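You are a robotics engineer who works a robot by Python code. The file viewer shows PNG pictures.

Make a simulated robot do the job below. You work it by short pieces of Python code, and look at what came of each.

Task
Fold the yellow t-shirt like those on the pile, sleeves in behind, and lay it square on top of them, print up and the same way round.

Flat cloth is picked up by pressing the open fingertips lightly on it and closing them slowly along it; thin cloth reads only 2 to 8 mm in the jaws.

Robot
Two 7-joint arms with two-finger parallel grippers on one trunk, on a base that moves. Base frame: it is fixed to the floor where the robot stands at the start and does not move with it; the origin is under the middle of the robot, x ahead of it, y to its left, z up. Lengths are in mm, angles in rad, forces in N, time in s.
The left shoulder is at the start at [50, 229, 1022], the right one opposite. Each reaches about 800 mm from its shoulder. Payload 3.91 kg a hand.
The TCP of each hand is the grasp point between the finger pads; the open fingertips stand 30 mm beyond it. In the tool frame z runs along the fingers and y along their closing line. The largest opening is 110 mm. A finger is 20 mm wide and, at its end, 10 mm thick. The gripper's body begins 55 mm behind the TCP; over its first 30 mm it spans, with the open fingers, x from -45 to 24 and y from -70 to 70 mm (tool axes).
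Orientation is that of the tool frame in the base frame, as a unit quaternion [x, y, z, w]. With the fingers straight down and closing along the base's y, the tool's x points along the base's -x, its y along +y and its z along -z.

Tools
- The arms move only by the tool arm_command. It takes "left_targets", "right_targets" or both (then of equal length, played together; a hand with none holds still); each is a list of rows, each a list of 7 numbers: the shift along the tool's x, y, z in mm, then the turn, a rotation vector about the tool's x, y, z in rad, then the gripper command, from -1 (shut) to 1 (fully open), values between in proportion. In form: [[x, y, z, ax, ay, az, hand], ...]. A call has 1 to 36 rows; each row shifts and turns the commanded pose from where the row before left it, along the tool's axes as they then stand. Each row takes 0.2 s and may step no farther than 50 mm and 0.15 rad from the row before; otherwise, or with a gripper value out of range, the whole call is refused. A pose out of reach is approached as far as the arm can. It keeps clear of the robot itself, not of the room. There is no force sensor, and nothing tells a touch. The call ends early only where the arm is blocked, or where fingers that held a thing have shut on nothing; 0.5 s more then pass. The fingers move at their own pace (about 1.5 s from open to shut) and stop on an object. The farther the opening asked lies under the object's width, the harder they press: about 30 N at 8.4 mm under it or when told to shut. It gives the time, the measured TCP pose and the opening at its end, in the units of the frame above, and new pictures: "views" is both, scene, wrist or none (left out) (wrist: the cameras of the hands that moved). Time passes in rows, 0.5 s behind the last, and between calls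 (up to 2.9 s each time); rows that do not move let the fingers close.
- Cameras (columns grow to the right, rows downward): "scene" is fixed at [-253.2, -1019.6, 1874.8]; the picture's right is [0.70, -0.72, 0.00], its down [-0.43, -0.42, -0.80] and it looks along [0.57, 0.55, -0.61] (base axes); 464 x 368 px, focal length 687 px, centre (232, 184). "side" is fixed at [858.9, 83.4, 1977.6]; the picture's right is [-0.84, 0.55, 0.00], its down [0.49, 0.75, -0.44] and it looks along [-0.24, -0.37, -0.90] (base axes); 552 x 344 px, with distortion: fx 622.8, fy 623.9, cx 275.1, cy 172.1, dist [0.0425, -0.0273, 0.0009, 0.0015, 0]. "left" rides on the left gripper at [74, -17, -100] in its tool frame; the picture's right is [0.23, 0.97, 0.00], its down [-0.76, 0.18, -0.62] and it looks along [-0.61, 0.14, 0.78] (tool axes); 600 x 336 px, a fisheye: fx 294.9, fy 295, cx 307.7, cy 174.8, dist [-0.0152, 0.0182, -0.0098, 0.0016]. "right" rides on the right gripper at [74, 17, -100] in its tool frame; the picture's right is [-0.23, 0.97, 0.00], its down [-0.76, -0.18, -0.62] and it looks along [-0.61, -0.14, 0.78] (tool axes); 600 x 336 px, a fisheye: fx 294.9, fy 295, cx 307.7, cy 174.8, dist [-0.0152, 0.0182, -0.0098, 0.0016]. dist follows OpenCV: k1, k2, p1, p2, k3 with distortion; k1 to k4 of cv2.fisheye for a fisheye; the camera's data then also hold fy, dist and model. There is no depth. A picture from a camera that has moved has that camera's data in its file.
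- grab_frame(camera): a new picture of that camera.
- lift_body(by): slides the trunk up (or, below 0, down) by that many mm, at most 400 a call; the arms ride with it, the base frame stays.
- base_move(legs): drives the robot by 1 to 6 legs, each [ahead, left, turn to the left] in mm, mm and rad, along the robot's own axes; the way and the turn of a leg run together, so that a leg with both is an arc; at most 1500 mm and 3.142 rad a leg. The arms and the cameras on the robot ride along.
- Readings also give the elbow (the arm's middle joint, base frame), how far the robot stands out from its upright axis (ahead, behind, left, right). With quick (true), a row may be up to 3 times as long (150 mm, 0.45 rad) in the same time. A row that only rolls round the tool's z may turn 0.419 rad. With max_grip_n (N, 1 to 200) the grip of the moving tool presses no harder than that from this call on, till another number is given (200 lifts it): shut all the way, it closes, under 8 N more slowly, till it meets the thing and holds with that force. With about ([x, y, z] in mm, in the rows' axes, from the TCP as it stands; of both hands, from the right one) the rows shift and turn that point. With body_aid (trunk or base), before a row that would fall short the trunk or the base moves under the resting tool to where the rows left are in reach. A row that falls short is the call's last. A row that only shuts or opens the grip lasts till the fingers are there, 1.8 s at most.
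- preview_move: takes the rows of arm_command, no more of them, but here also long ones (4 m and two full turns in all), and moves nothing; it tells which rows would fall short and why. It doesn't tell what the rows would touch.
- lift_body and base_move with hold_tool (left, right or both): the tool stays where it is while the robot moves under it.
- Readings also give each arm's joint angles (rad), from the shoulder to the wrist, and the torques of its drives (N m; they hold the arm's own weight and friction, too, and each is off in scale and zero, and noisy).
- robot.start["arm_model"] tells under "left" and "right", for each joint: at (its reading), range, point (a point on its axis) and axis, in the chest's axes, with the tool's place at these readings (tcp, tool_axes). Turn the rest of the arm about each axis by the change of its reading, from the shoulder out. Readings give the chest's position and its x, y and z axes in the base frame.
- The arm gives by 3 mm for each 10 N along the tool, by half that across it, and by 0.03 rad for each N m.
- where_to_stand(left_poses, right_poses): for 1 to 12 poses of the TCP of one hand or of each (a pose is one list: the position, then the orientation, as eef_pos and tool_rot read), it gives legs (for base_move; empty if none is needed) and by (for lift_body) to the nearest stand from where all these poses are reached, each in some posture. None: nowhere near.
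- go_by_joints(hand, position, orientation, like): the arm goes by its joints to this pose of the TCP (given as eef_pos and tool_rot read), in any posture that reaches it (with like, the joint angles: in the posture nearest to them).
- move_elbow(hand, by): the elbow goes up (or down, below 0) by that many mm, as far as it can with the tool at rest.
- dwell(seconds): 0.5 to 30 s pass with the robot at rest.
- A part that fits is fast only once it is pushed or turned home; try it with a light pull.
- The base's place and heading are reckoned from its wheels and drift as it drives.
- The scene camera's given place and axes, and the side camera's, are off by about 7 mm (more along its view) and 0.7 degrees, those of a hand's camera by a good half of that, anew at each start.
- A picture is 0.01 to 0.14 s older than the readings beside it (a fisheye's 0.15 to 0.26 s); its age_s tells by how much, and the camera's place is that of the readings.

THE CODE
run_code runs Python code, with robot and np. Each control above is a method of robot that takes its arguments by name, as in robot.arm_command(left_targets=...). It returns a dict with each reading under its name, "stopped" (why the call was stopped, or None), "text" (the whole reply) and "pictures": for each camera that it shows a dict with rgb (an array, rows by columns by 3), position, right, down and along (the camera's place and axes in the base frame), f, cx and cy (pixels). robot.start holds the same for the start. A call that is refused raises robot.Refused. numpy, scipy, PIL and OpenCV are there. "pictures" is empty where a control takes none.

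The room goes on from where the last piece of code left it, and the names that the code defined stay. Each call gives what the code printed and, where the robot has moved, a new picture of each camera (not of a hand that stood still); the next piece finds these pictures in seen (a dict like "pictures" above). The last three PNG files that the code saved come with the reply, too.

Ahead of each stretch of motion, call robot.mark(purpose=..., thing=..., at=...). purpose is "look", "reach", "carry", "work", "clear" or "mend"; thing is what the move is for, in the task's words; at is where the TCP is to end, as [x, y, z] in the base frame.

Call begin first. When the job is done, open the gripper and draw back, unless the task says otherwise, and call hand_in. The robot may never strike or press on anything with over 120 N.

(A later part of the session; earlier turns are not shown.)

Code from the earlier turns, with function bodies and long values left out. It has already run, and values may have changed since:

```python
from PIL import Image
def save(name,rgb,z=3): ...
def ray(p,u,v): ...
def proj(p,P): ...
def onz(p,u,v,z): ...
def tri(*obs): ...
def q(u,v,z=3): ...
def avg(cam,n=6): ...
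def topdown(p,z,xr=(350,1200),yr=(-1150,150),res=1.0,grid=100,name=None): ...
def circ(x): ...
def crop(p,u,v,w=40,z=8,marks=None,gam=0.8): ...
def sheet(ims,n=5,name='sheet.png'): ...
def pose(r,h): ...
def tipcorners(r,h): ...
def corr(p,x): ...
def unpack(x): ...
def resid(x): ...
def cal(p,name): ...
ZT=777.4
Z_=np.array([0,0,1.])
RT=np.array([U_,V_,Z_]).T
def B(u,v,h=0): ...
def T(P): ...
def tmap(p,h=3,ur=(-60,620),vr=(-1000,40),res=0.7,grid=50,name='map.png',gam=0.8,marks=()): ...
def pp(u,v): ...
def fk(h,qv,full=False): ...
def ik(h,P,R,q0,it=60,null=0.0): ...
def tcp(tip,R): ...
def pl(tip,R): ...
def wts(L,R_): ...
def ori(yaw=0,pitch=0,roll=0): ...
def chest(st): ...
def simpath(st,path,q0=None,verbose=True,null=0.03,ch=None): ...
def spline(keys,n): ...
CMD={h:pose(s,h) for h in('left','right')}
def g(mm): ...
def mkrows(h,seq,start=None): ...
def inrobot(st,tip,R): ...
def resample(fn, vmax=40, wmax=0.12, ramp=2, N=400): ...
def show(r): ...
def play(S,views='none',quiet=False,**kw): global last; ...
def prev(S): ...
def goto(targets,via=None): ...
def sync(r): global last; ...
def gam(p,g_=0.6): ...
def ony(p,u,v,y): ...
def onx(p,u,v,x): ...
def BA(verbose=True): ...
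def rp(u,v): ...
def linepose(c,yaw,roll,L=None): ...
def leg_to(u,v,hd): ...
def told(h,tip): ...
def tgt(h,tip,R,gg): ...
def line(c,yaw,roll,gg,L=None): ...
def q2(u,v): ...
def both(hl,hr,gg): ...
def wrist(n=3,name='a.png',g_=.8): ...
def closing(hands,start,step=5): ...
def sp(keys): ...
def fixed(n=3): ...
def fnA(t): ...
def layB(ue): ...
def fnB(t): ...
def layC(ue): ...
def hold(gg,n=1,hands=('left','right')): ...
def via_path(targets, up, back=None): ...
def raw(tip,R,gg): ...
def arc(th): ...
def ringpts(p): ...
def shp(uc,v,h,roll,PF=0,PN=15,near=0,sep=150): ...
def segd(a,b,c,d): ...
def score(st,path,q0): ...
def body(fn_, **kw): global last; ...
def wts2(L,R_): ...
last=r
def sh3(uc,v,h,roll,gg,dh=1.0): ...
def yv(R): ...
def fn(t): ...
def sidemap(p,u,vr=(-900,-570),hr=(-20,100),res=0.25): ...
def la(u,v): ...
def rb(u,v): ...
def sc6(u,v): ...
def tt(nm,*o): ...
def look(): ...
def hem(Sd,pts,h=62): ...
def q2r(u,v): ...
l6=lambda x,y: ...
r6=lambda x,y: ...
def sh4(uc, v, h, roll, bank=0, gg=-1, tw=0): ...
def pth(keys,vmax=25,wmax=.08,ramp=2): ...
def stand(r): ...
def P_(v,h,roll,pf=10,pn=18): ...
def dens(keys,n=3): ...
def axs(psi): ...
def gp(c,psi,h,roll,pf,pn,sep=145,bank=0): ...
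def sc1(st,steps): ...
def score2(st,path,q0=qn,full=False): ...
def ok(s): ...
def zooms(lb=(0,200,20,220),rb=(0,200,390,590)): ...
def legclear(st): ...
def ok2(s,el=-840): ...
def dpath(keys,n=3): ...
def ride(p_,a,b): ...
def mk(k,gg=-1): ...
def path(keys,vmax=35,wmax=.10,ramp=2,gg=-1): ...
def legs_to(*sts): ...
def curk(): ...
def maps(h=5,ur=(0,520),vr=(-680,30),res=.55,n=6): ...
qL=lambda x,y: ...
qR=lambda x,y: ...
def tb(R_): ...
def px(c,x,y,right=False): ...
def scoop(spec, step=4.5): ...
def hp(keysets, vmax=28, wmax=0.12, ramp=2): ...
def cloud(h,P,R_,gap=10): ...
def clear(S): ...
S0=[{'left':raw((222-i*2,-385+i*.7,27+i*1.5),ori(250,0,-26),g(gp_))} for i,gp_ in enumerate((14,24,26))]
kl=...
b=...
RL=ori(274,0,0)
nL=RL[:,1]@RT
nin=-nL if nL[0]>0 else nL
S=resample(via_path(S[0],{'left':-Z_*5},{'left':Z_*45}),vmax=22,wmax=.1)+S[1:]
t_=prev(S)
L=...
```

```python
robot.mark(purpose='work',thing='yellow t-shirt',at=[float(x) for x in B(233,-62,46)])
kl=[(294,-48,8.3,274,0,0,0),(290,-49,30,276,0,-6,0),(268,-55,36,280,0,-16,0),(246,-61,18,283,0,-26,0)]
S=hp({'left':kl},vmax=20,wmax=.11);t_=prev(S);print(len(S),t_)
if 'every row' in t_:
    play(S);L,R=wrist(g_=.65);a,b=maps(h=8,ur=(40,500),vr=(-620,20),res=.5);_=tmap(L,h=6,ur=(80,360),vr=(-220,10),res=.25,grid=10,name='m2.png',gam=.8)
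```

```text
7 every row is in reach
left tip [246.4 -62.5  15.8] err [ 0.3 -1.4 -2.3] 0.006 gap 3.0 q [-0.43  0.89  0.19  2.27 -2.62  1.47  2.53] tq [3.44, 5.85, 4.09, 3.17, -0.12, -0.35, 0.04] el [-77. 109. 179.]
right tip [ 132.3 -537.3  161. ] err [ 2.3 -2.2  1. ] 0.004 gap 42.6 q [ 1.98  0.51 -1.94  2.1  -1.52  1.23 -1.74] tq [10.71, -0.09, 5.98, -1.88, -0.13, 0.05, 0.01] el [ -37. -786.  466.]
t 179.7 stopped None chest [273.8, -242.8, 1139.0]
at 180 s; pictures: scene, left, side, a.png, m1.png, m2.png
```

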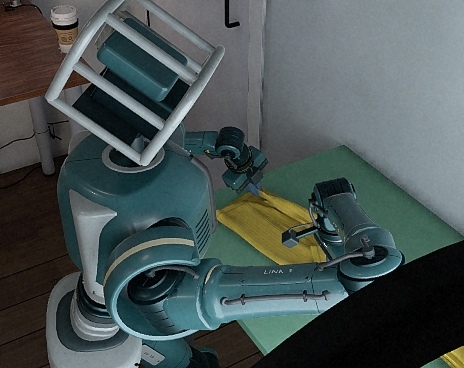

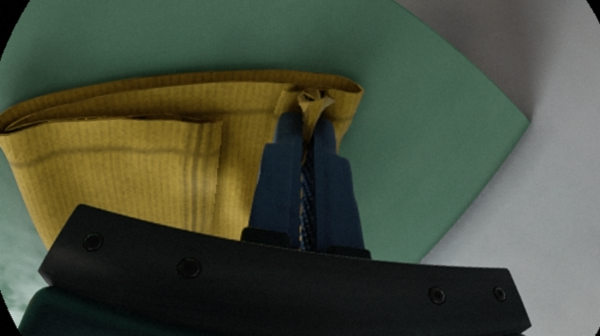

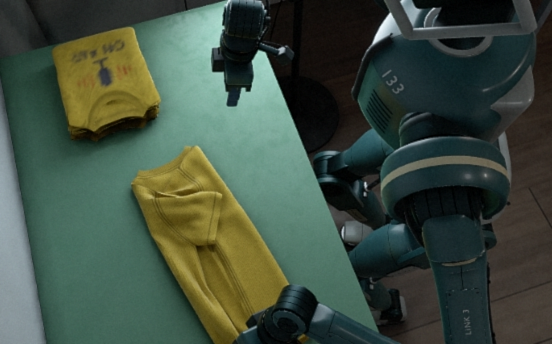

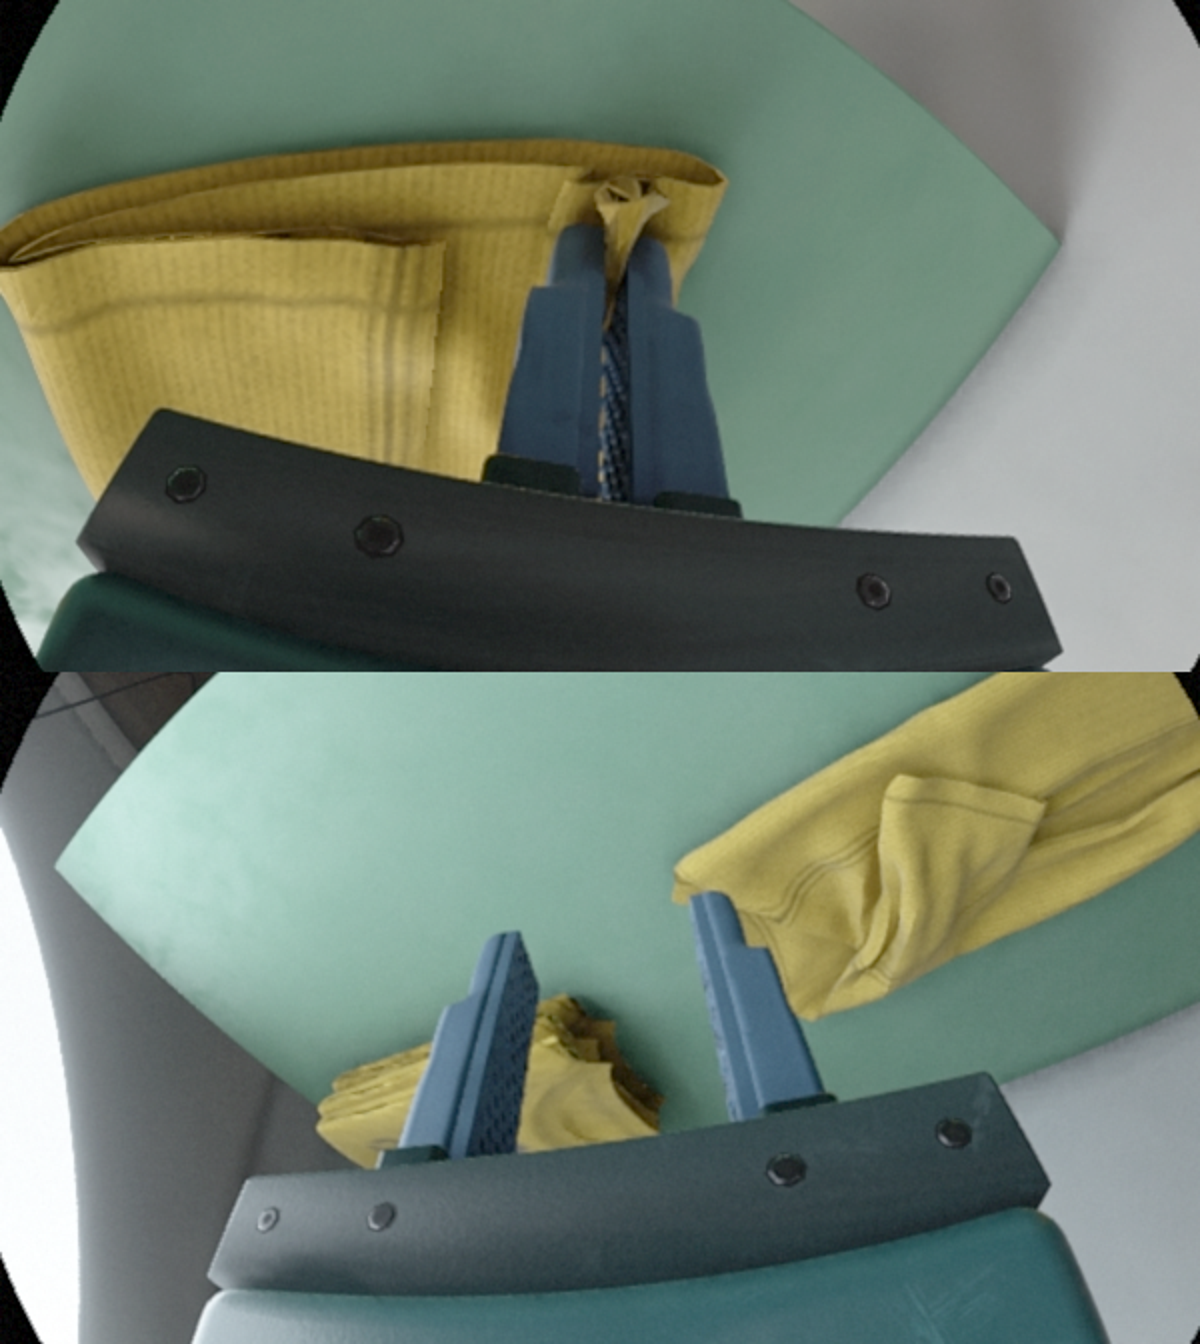

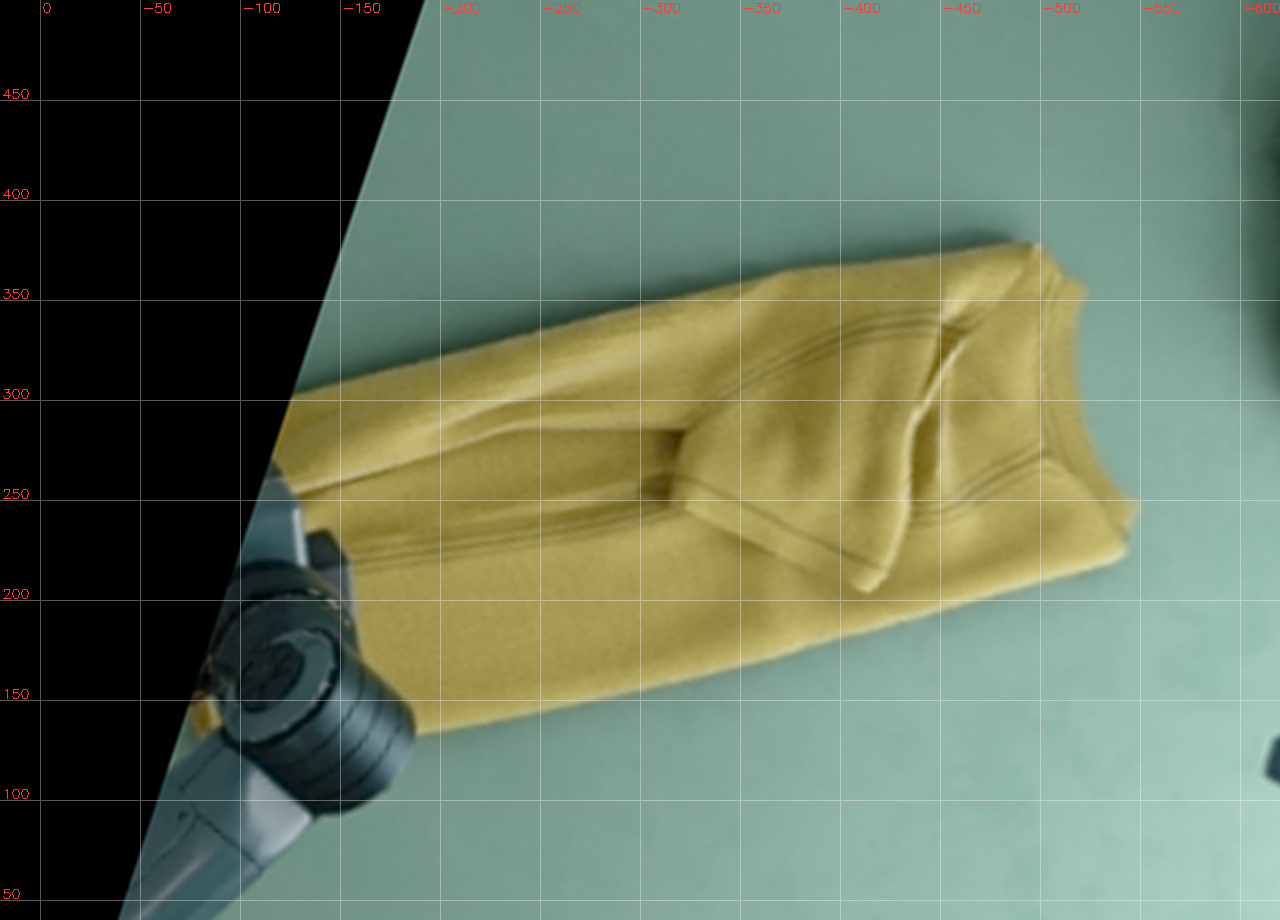

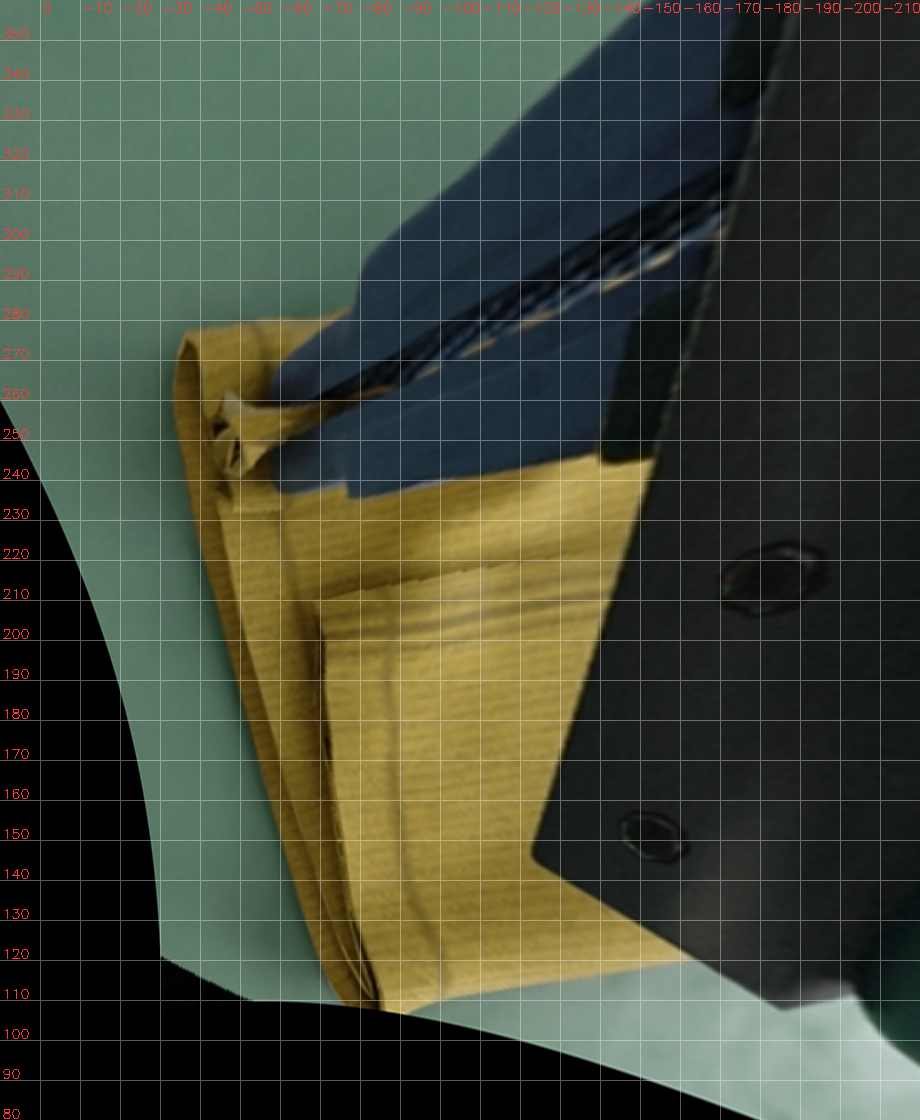

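```python
robot.mark(purpose='reach',thing='yellow t-shirt',at=[float(x) for x in B(342,-447,62)])
Rr0=(130,-535,160,-10,10,0,44)
S0=[{'right':(*CMD['right'],g(44)),'left':raw((246-i*2,-61,19+i*1.5),ori(283,0,-26),g(gp_))} for i,gp_ in enumerate((14,24,26))]
kl=[(242,-61,22,283,0,-26,26),(236,-66,60,278,0,-20,26),(275,-160,105,245,0,-6,18),(325,-330,100,205,-2,0,6),(342,-435,62,193,0,0,0),(342,-447,34,193,0,0,0)]
kr=[Rr0,(132,-535,158,-8,12,0,40),(150,-528,135,-2,17,0,28),(195,-505,100,6,24,0,12),(234,-484,62,13,30,0,0),(242,-480,36,13,30,0,0)]
S=S0+hp({'left':kl,'right':kr},vmax=42,wmax=.14);t_=prev(S);c_=clear(S);print(len(S),t_,c_)
if 'every row' in t_ and min(c_)>=18:
    play(S);L,R=wrist(g_=.65);a,b=maps(h=8,ur=(40,500),vr=(-620,20),res=.5)
```

```text
20 every row is in reach [306, 305, 305, 306, 312, 314, 308, 293, 272, 249, 221, 192, 162, 134, 108, 92, 79, 70, 59, 56]
left tip [ 341.9 -448.5   33.7] err [-0.2 -1.5 -0.3] 0.002 gap 0.0 q [ 1.17  0.21 -1.19  1.07 -2.06  1.62  1.33] tq [15.25, -1.71, 4.71, 2.48, 0.12, -0.29, 0.07] el [ 190. -189.  249.]
right tip [ 243.5 -481.9   37.1] err [ 1.5 -1.9  1.1] 0.008 gap 0.0 q [ 1.64  0.3  -2.09  1.82 -2.22  0.84 -1.84] tq [12.24, 0.94, 6.12, -0.27, -0.31, 0.05, 0.03] el [  21. -744.  373.]
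t 184.8 stopped None chest [273.6, -242.8, 1139.6]
at 185 s; pictures: scene, right, left, side, a.png, m1.png, m2.png
```

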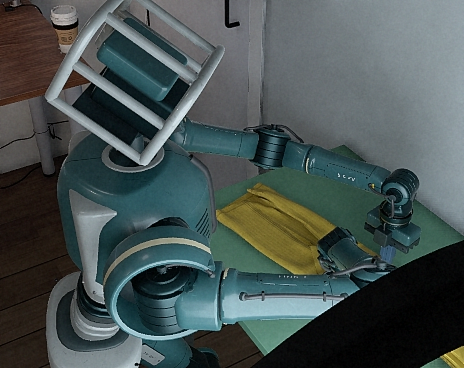

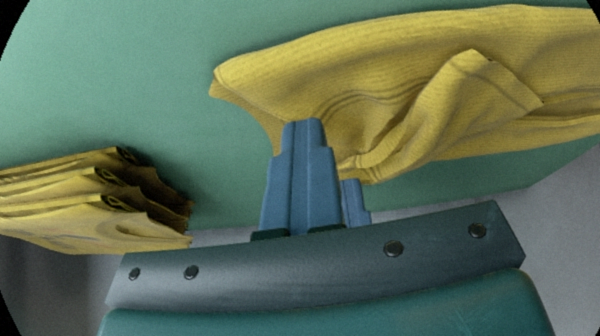

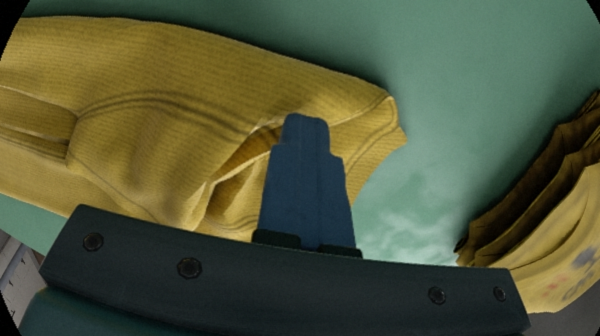

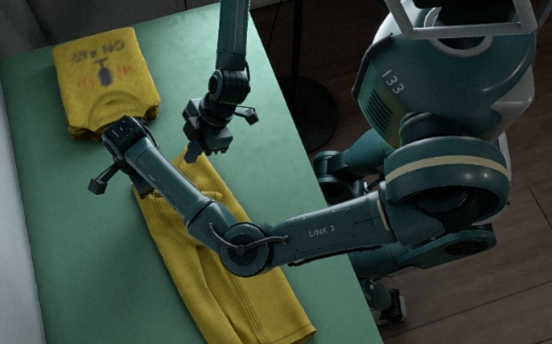

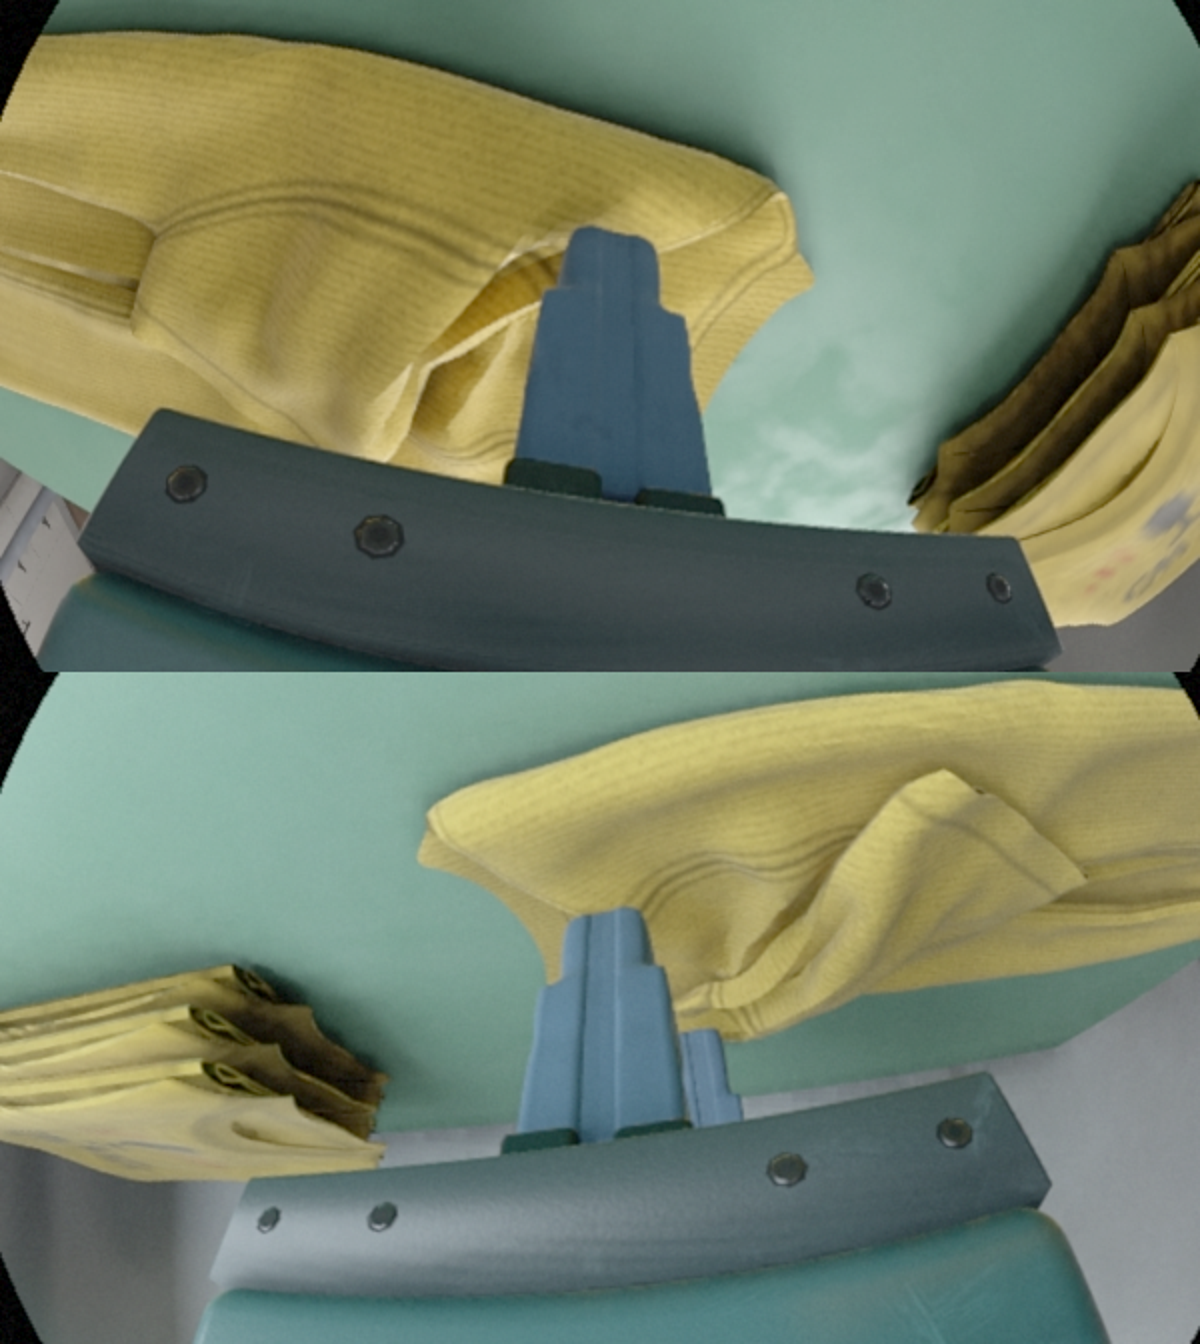

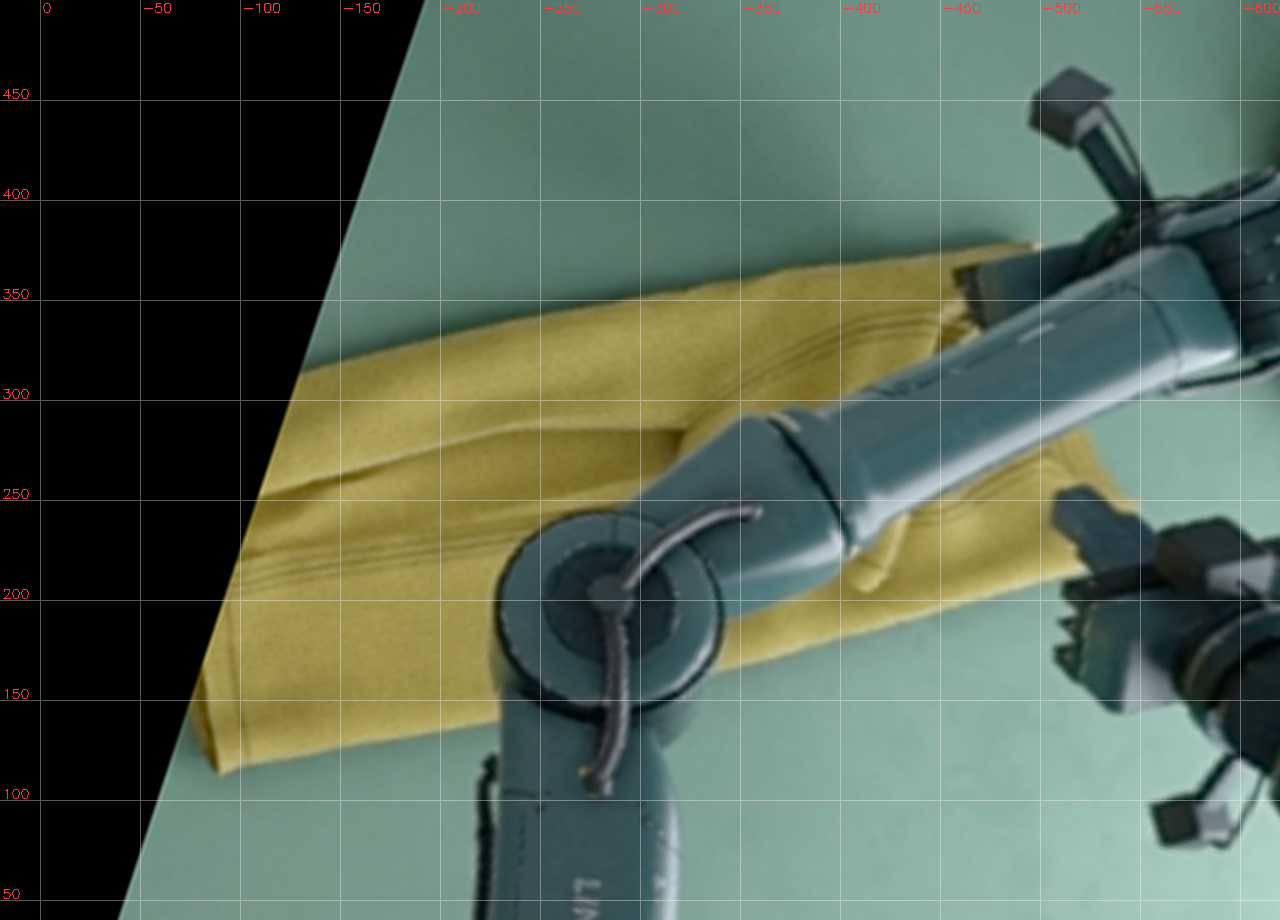

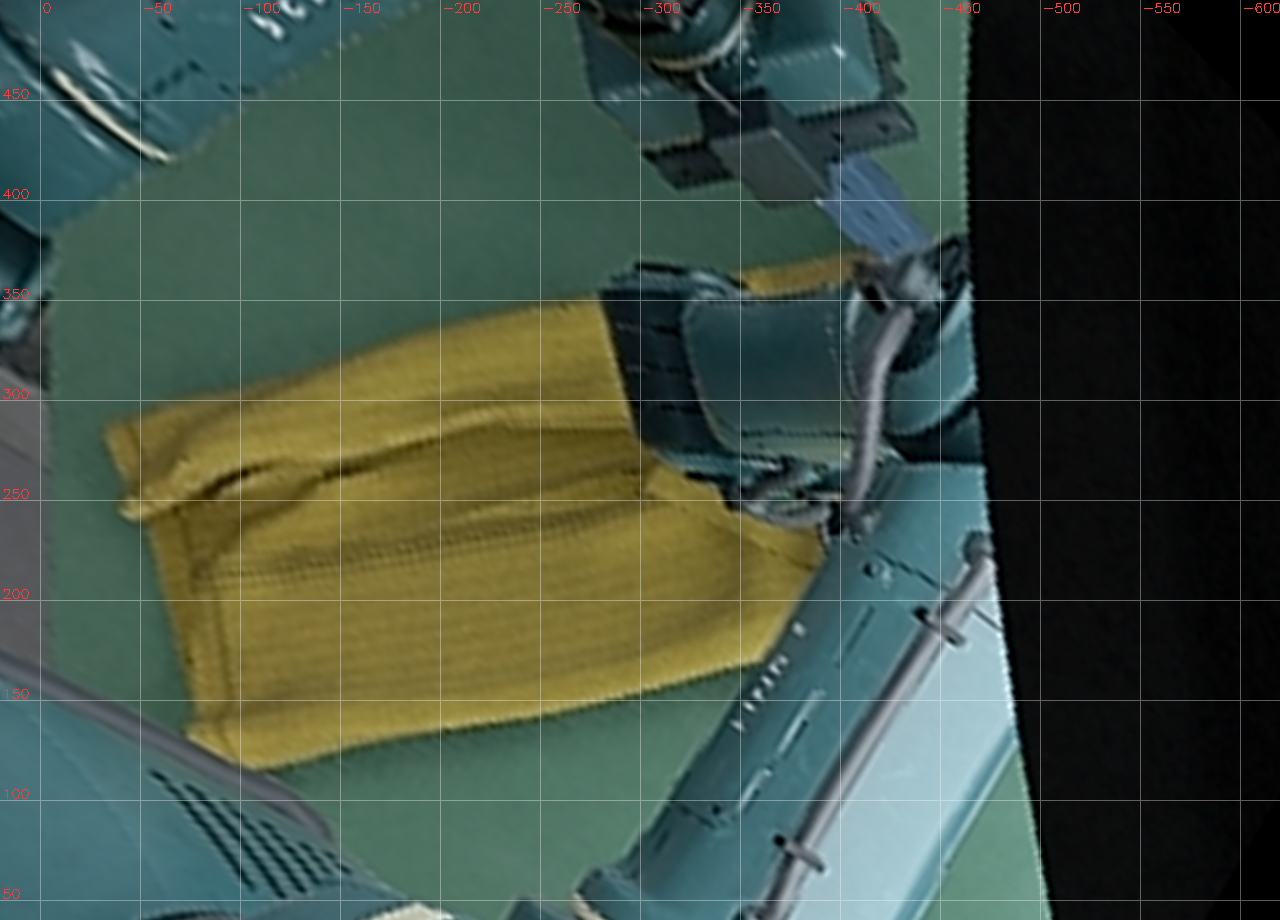

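```python
kw=dict(ur=(170,400),vr=(-560,-360),res=.22,grid=10)
_=tmap(L,h=9,name='m1.png',gam=.8,marks=[(342,-448)],**kw);_=tmap(R,h=9,name='m2.png',gam=.8,marks=[(235,-483)],**kw)
o=dict(ridge=[px(L,530,243),px(R,735,1025,1)])
for nm,x in o.items():
    X,e=tri(*x);print(nm,T(X).round(1),e)
```

```text
ridge [ 334.8 -428.3   27.5] [2.5, 2.5]
at 185 s; pictures: m1.png, m2.png
```

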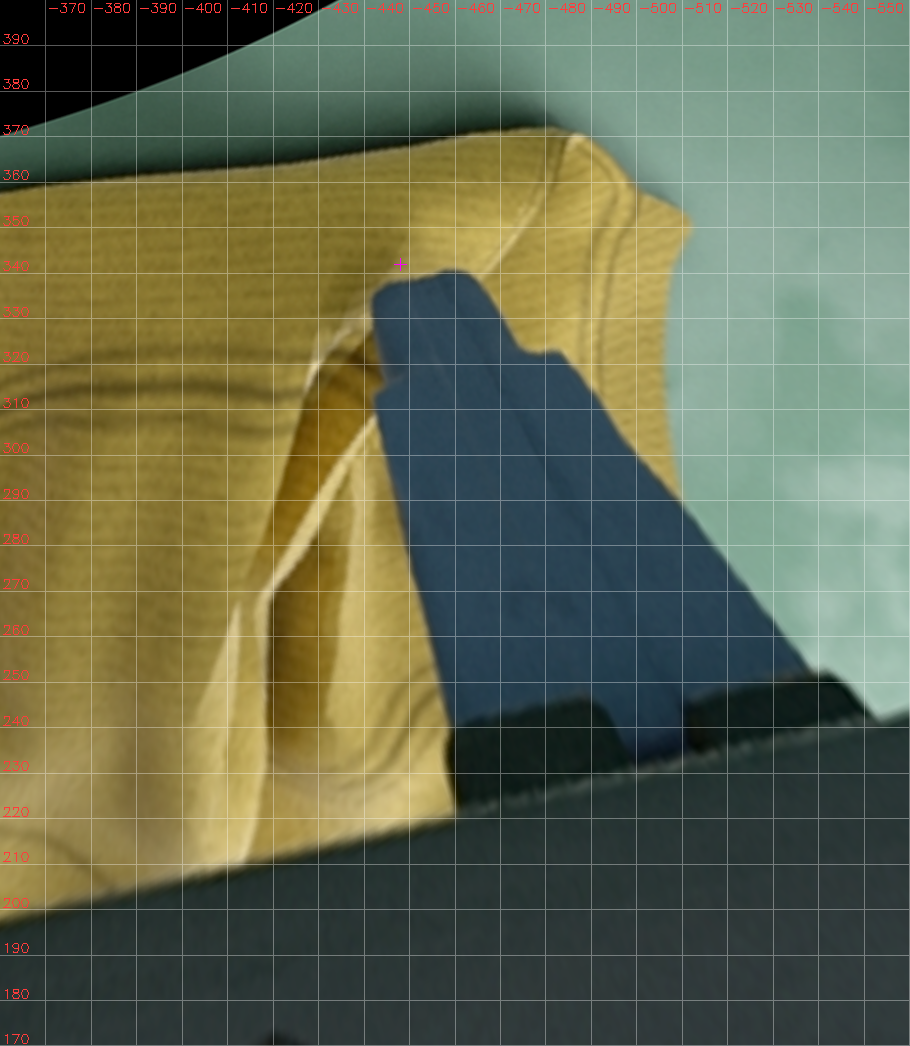

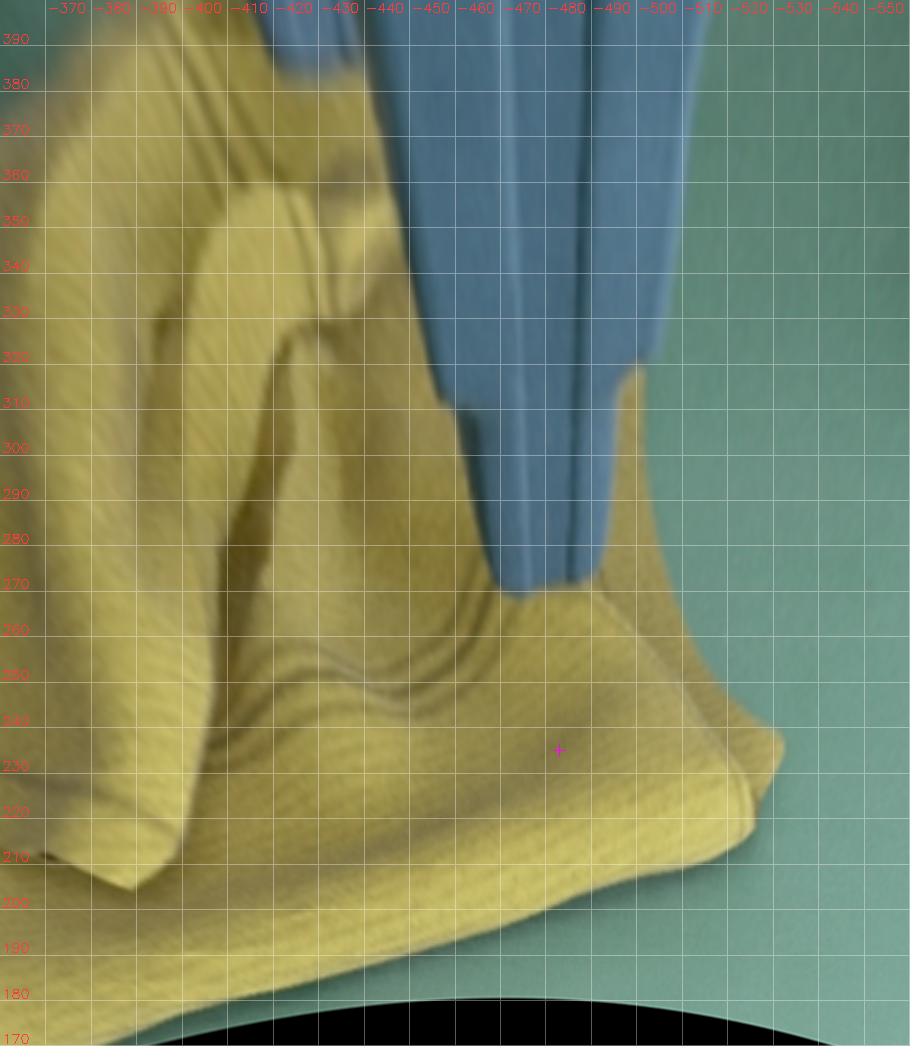

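```python
robot.mark(purpose='work',thing='yellow t-shirt',at=[float(x) for x in B(363,-443,38)])
kl=[(342,-447,34,193,0,0,0),(342,-447,14,193,0,0,0),(344,-446.6,8.3,193,0,0,0),(353,-445,8,193,0,0,0),(363,-443,8,193,0,0,0)]
kr=[(242,-480,36,13,30,0,0),(241,-482,17,13,29,0,0),(239,-482.5,11.3,13,28,0,0),(229,-485,11,13,27,0,0),(218,-488,11,13,26,0,0)]
S=hp({'left':kl,'right':kr},vmax=7,wmax=.1,ramp=1);t_=prev(S);print(len(S),t_)
if 'every row' in t_:
    play(S);L,R=wrist(g_=.65)
    _=tmap(L,h=7,name='m1.png',gam=.8,**kw);_=tmap(R,h=7,name='m2.png',gam=.8,**kw)
```

```text
8 every row is in reach
left tip [ 362.4 -445.1    8.1] err [-0.6 -2.1  0.1] 0.002 gap 0.0 q [ 1.16  0.17 -1.21  0.92 -2.06  1.54  1.23] tq [14.5, -0.85, 3.75, 2.3, -0.13, -0.35, 0.04] el [ 187. -201.  246.]
right tip [ 219.6 -490.8   12.2] err [ 1.6 -2.7  1.2] 0.003 gap 0.0 q [ 1.61  0.32 -2.12  1.84 -2.2   0.85 -1.84] tq [12.13, 0.88, 5.65, -0.14, -0.36, -0.06, 0.04] el [  19. -747.  364.]
t 186.8 stopped None chest [273.4, -242.8, 1139.5]
at 187 s; pictures: scene, right, left, side, a.png, m1.png, m2.png
```

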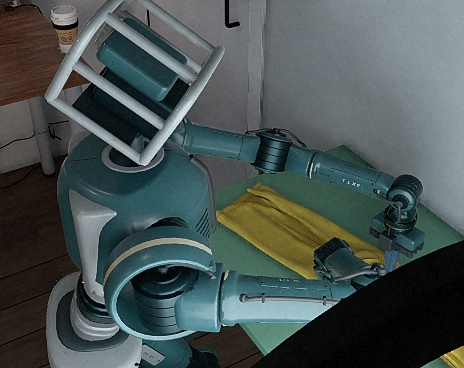

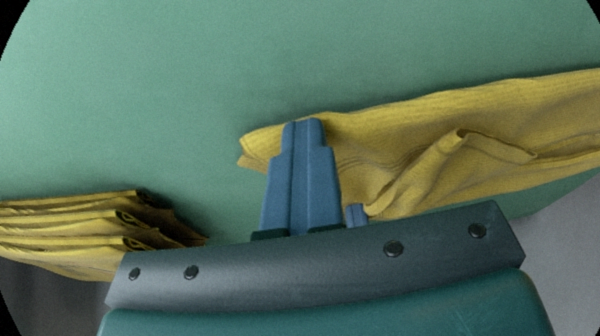

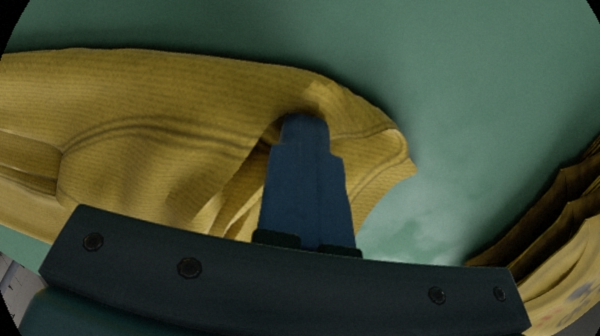

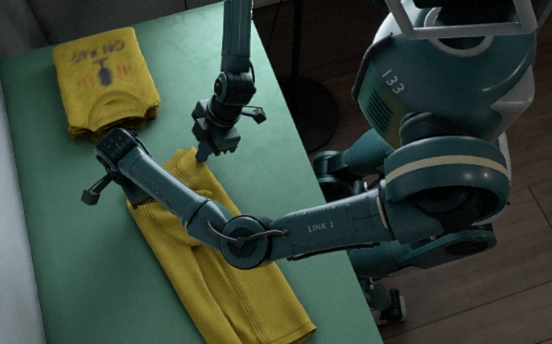

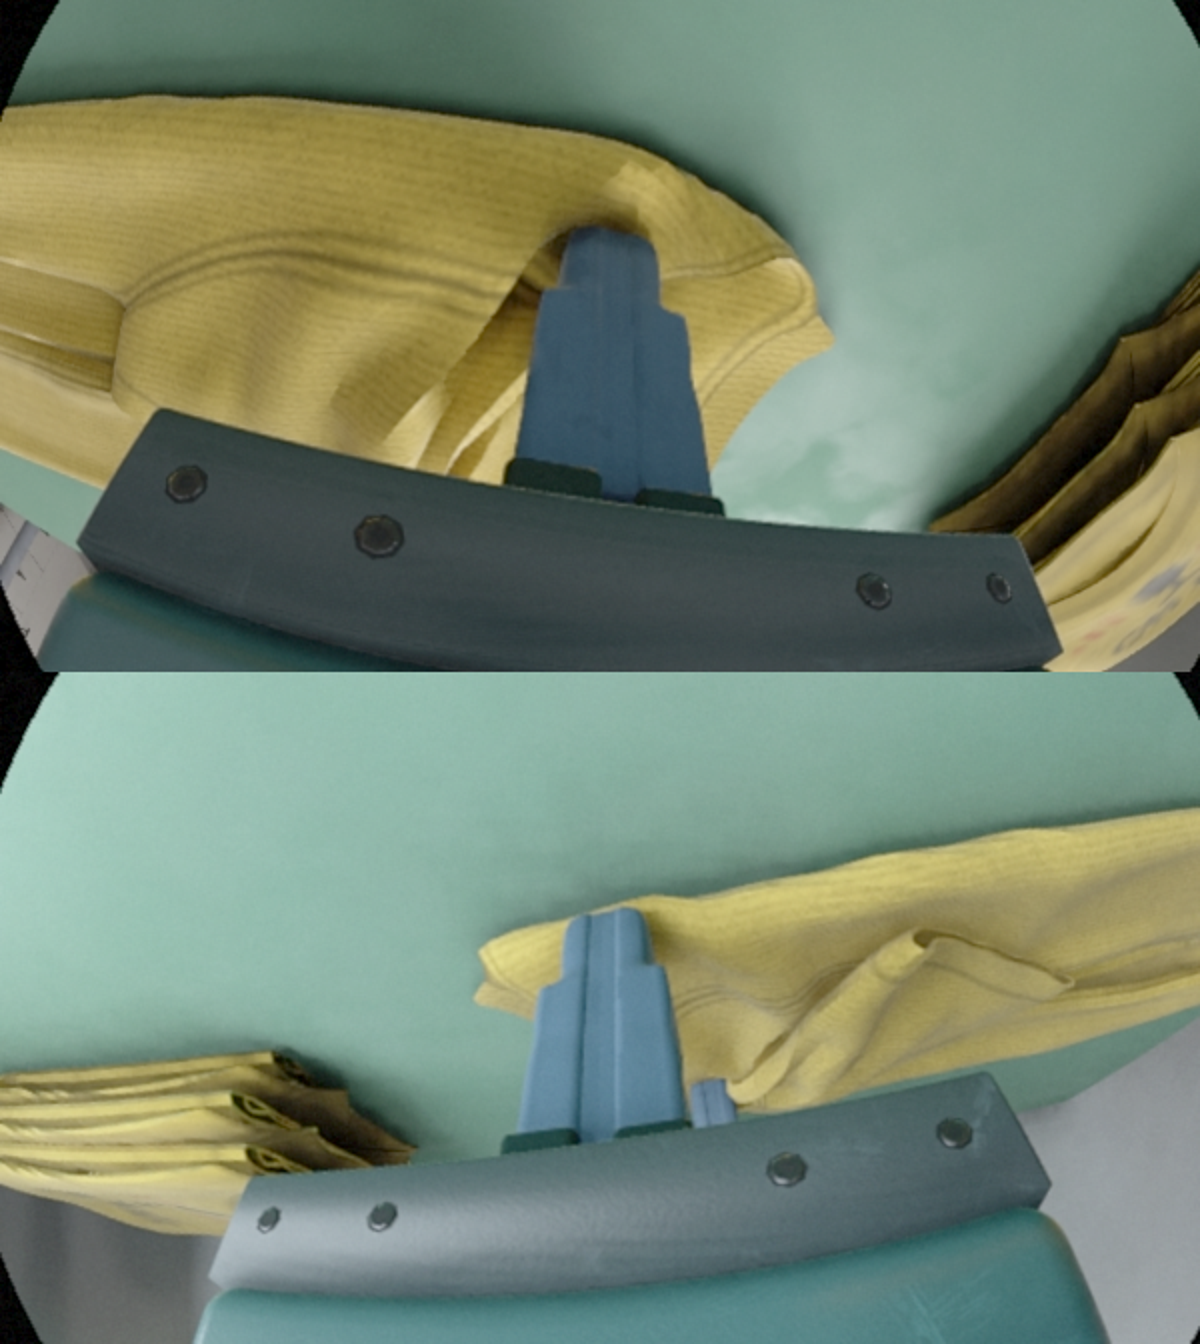

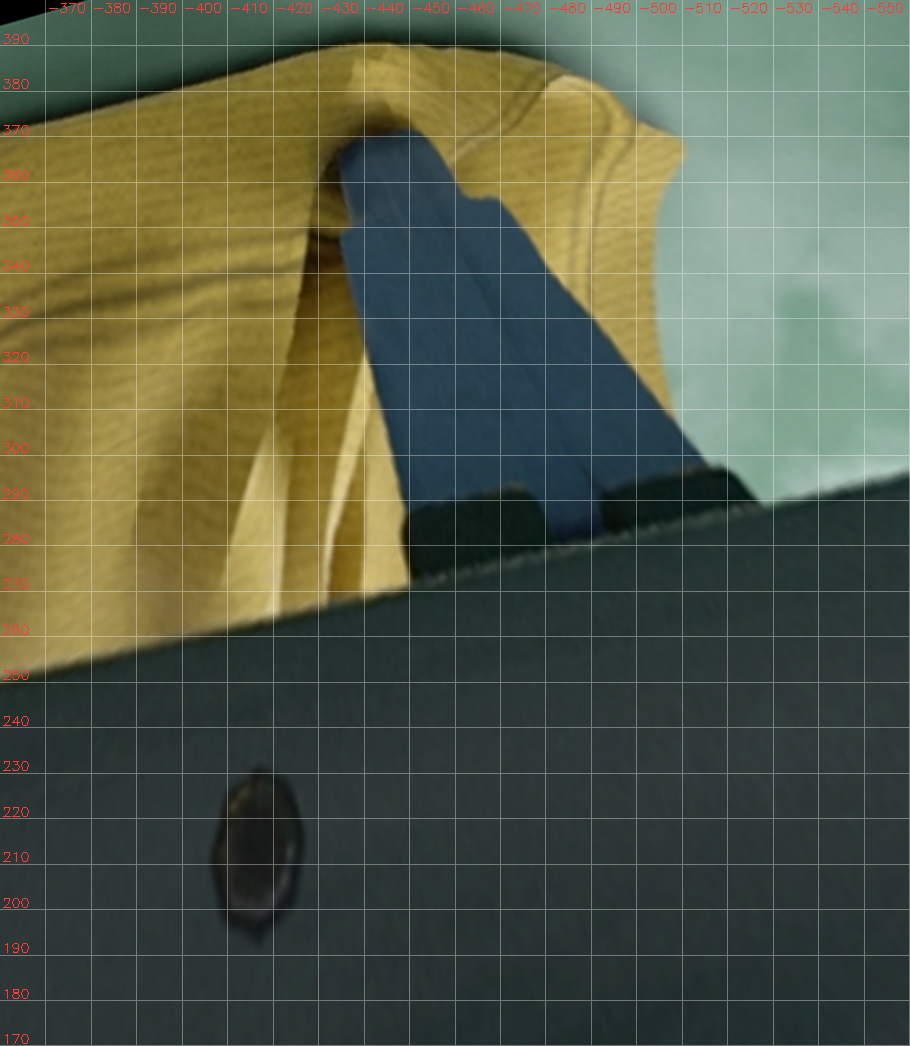

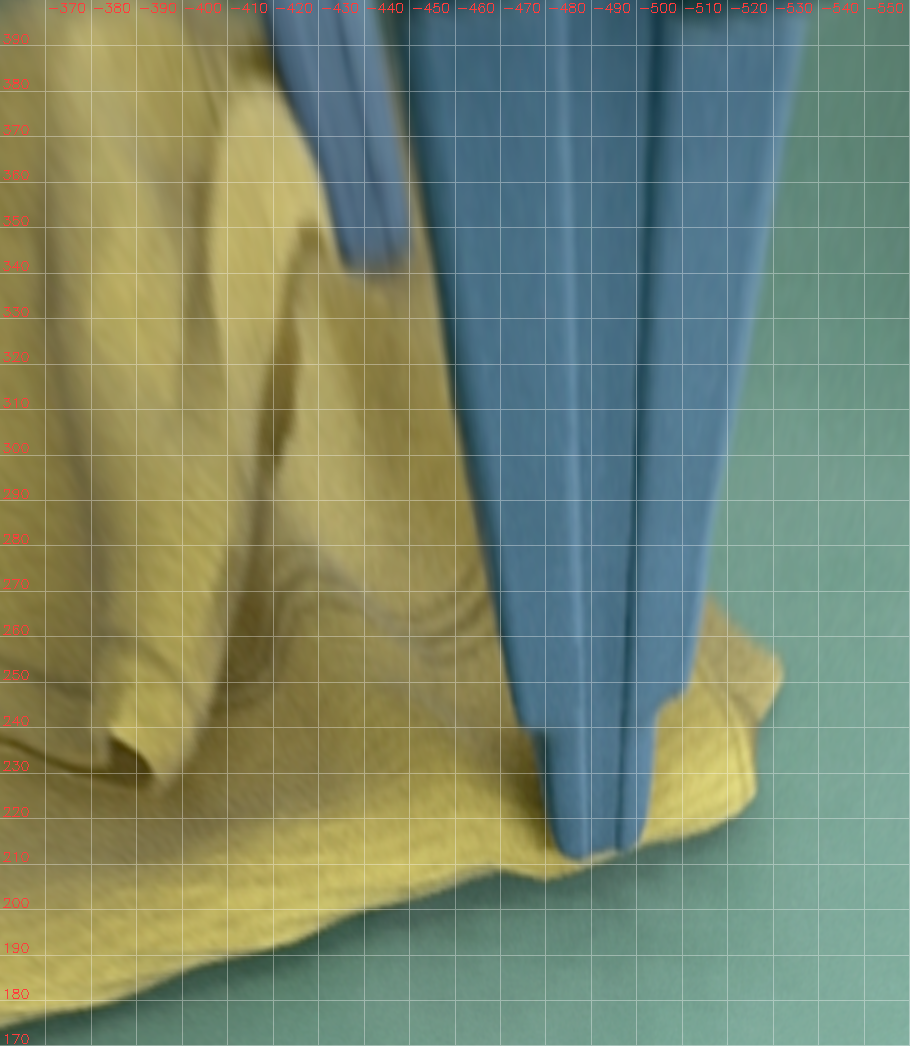

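```python
robot.mark(purpose='reach',thing='yellow t-shirt',at=[float(x) for x in B(260,-50,125)])
Hs=(-345,-165,-6);cs=stand(last)
pc=ride((193,-68),Hs,cs);psi=15+cs[2]-Hs[2];print(pc,psi)
SEP=138
tg=mk((*pc,psi,100,6,10,24,0),g(44))
S=resample(via_path(tg,{'left':Z_*70,'right':Z_*70}),vmax=36,wmax=.12);t_=prev(S);print(len(S),t_,clear(S))
if 'every row' in t_:
    play(S);a,b=maps(h=8,ur=(40,500),vr=(-620,20),res=.5)
    r=body(robot.base_move,legs=legs_to(Hs));print(stand(r));L,R=wrist(g_=.65)
    a=cal(avg('side',6),'side');_=tmap(a,h=8,ur=(40,500),vr=(-620,20),res=.5,name='m1.png',gam=.65)
```

```text
[ 331.242 -364.744] 2.5
7 every row is in reach [91, 89, 79, 67, 54, 46, 42]
left tip [ 400.1 -363.1   99.3] err [-0.2 -1.2 -0.7] 0.006 gap 44.1 q [ 1.21  0.53 -1.13  1.36 -2.04  1.56  1.1 ] tq [14.64, -0.41, 5.88, 1.52, 0.2, -0.45, 0.01] el [198. -91. 272.]
right tip [ 263.3 -369.5  101.5] err [ 0.9 -1.7  1.4] 0.004 gap 44.1 q [ 1.75 -0.14 -1.94  1.5  -1.82  1.18 -1.78] tq [11.63, 2.41, 5.81, -1.67, -0.44, 0.01, 0.03] el [  65. -611.  407.]
t 188.8 stopped None chest [273.5, -243.0, 1138.5]
left tip [262.6 -56.   99. ] err [ 0.1 -1.3 -0.9] 0.005 gap 44.1 q [ 1.21  0.53 -1.13  1.36 -2.04  1.56  1.1 ] tq [14.95, -0.28, 5.69, 1.51, 0.03, -0.41, 0.03] el [  8. 167. 271.]
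right tip [130.4 -91.6 101.3] err [ 1.3 -2.   1.3] 0.004 gap 44.1 q [ 1.75 -0.14 -1.94  1.5  -1.83  1.18 -1.78] tq [11.89, 1.84, 6.05, -1.91, -0.35, 0.07, 0.03] el [ -12. -371.  407.]
t 191.0 stopped None chest [197.1, -39.1, 1138.4]
(-343, -167, np.float64(-6.3), 1138)
at 191 s; pictures: scene, right, left, side, m2.png, a.png, m1.png
```

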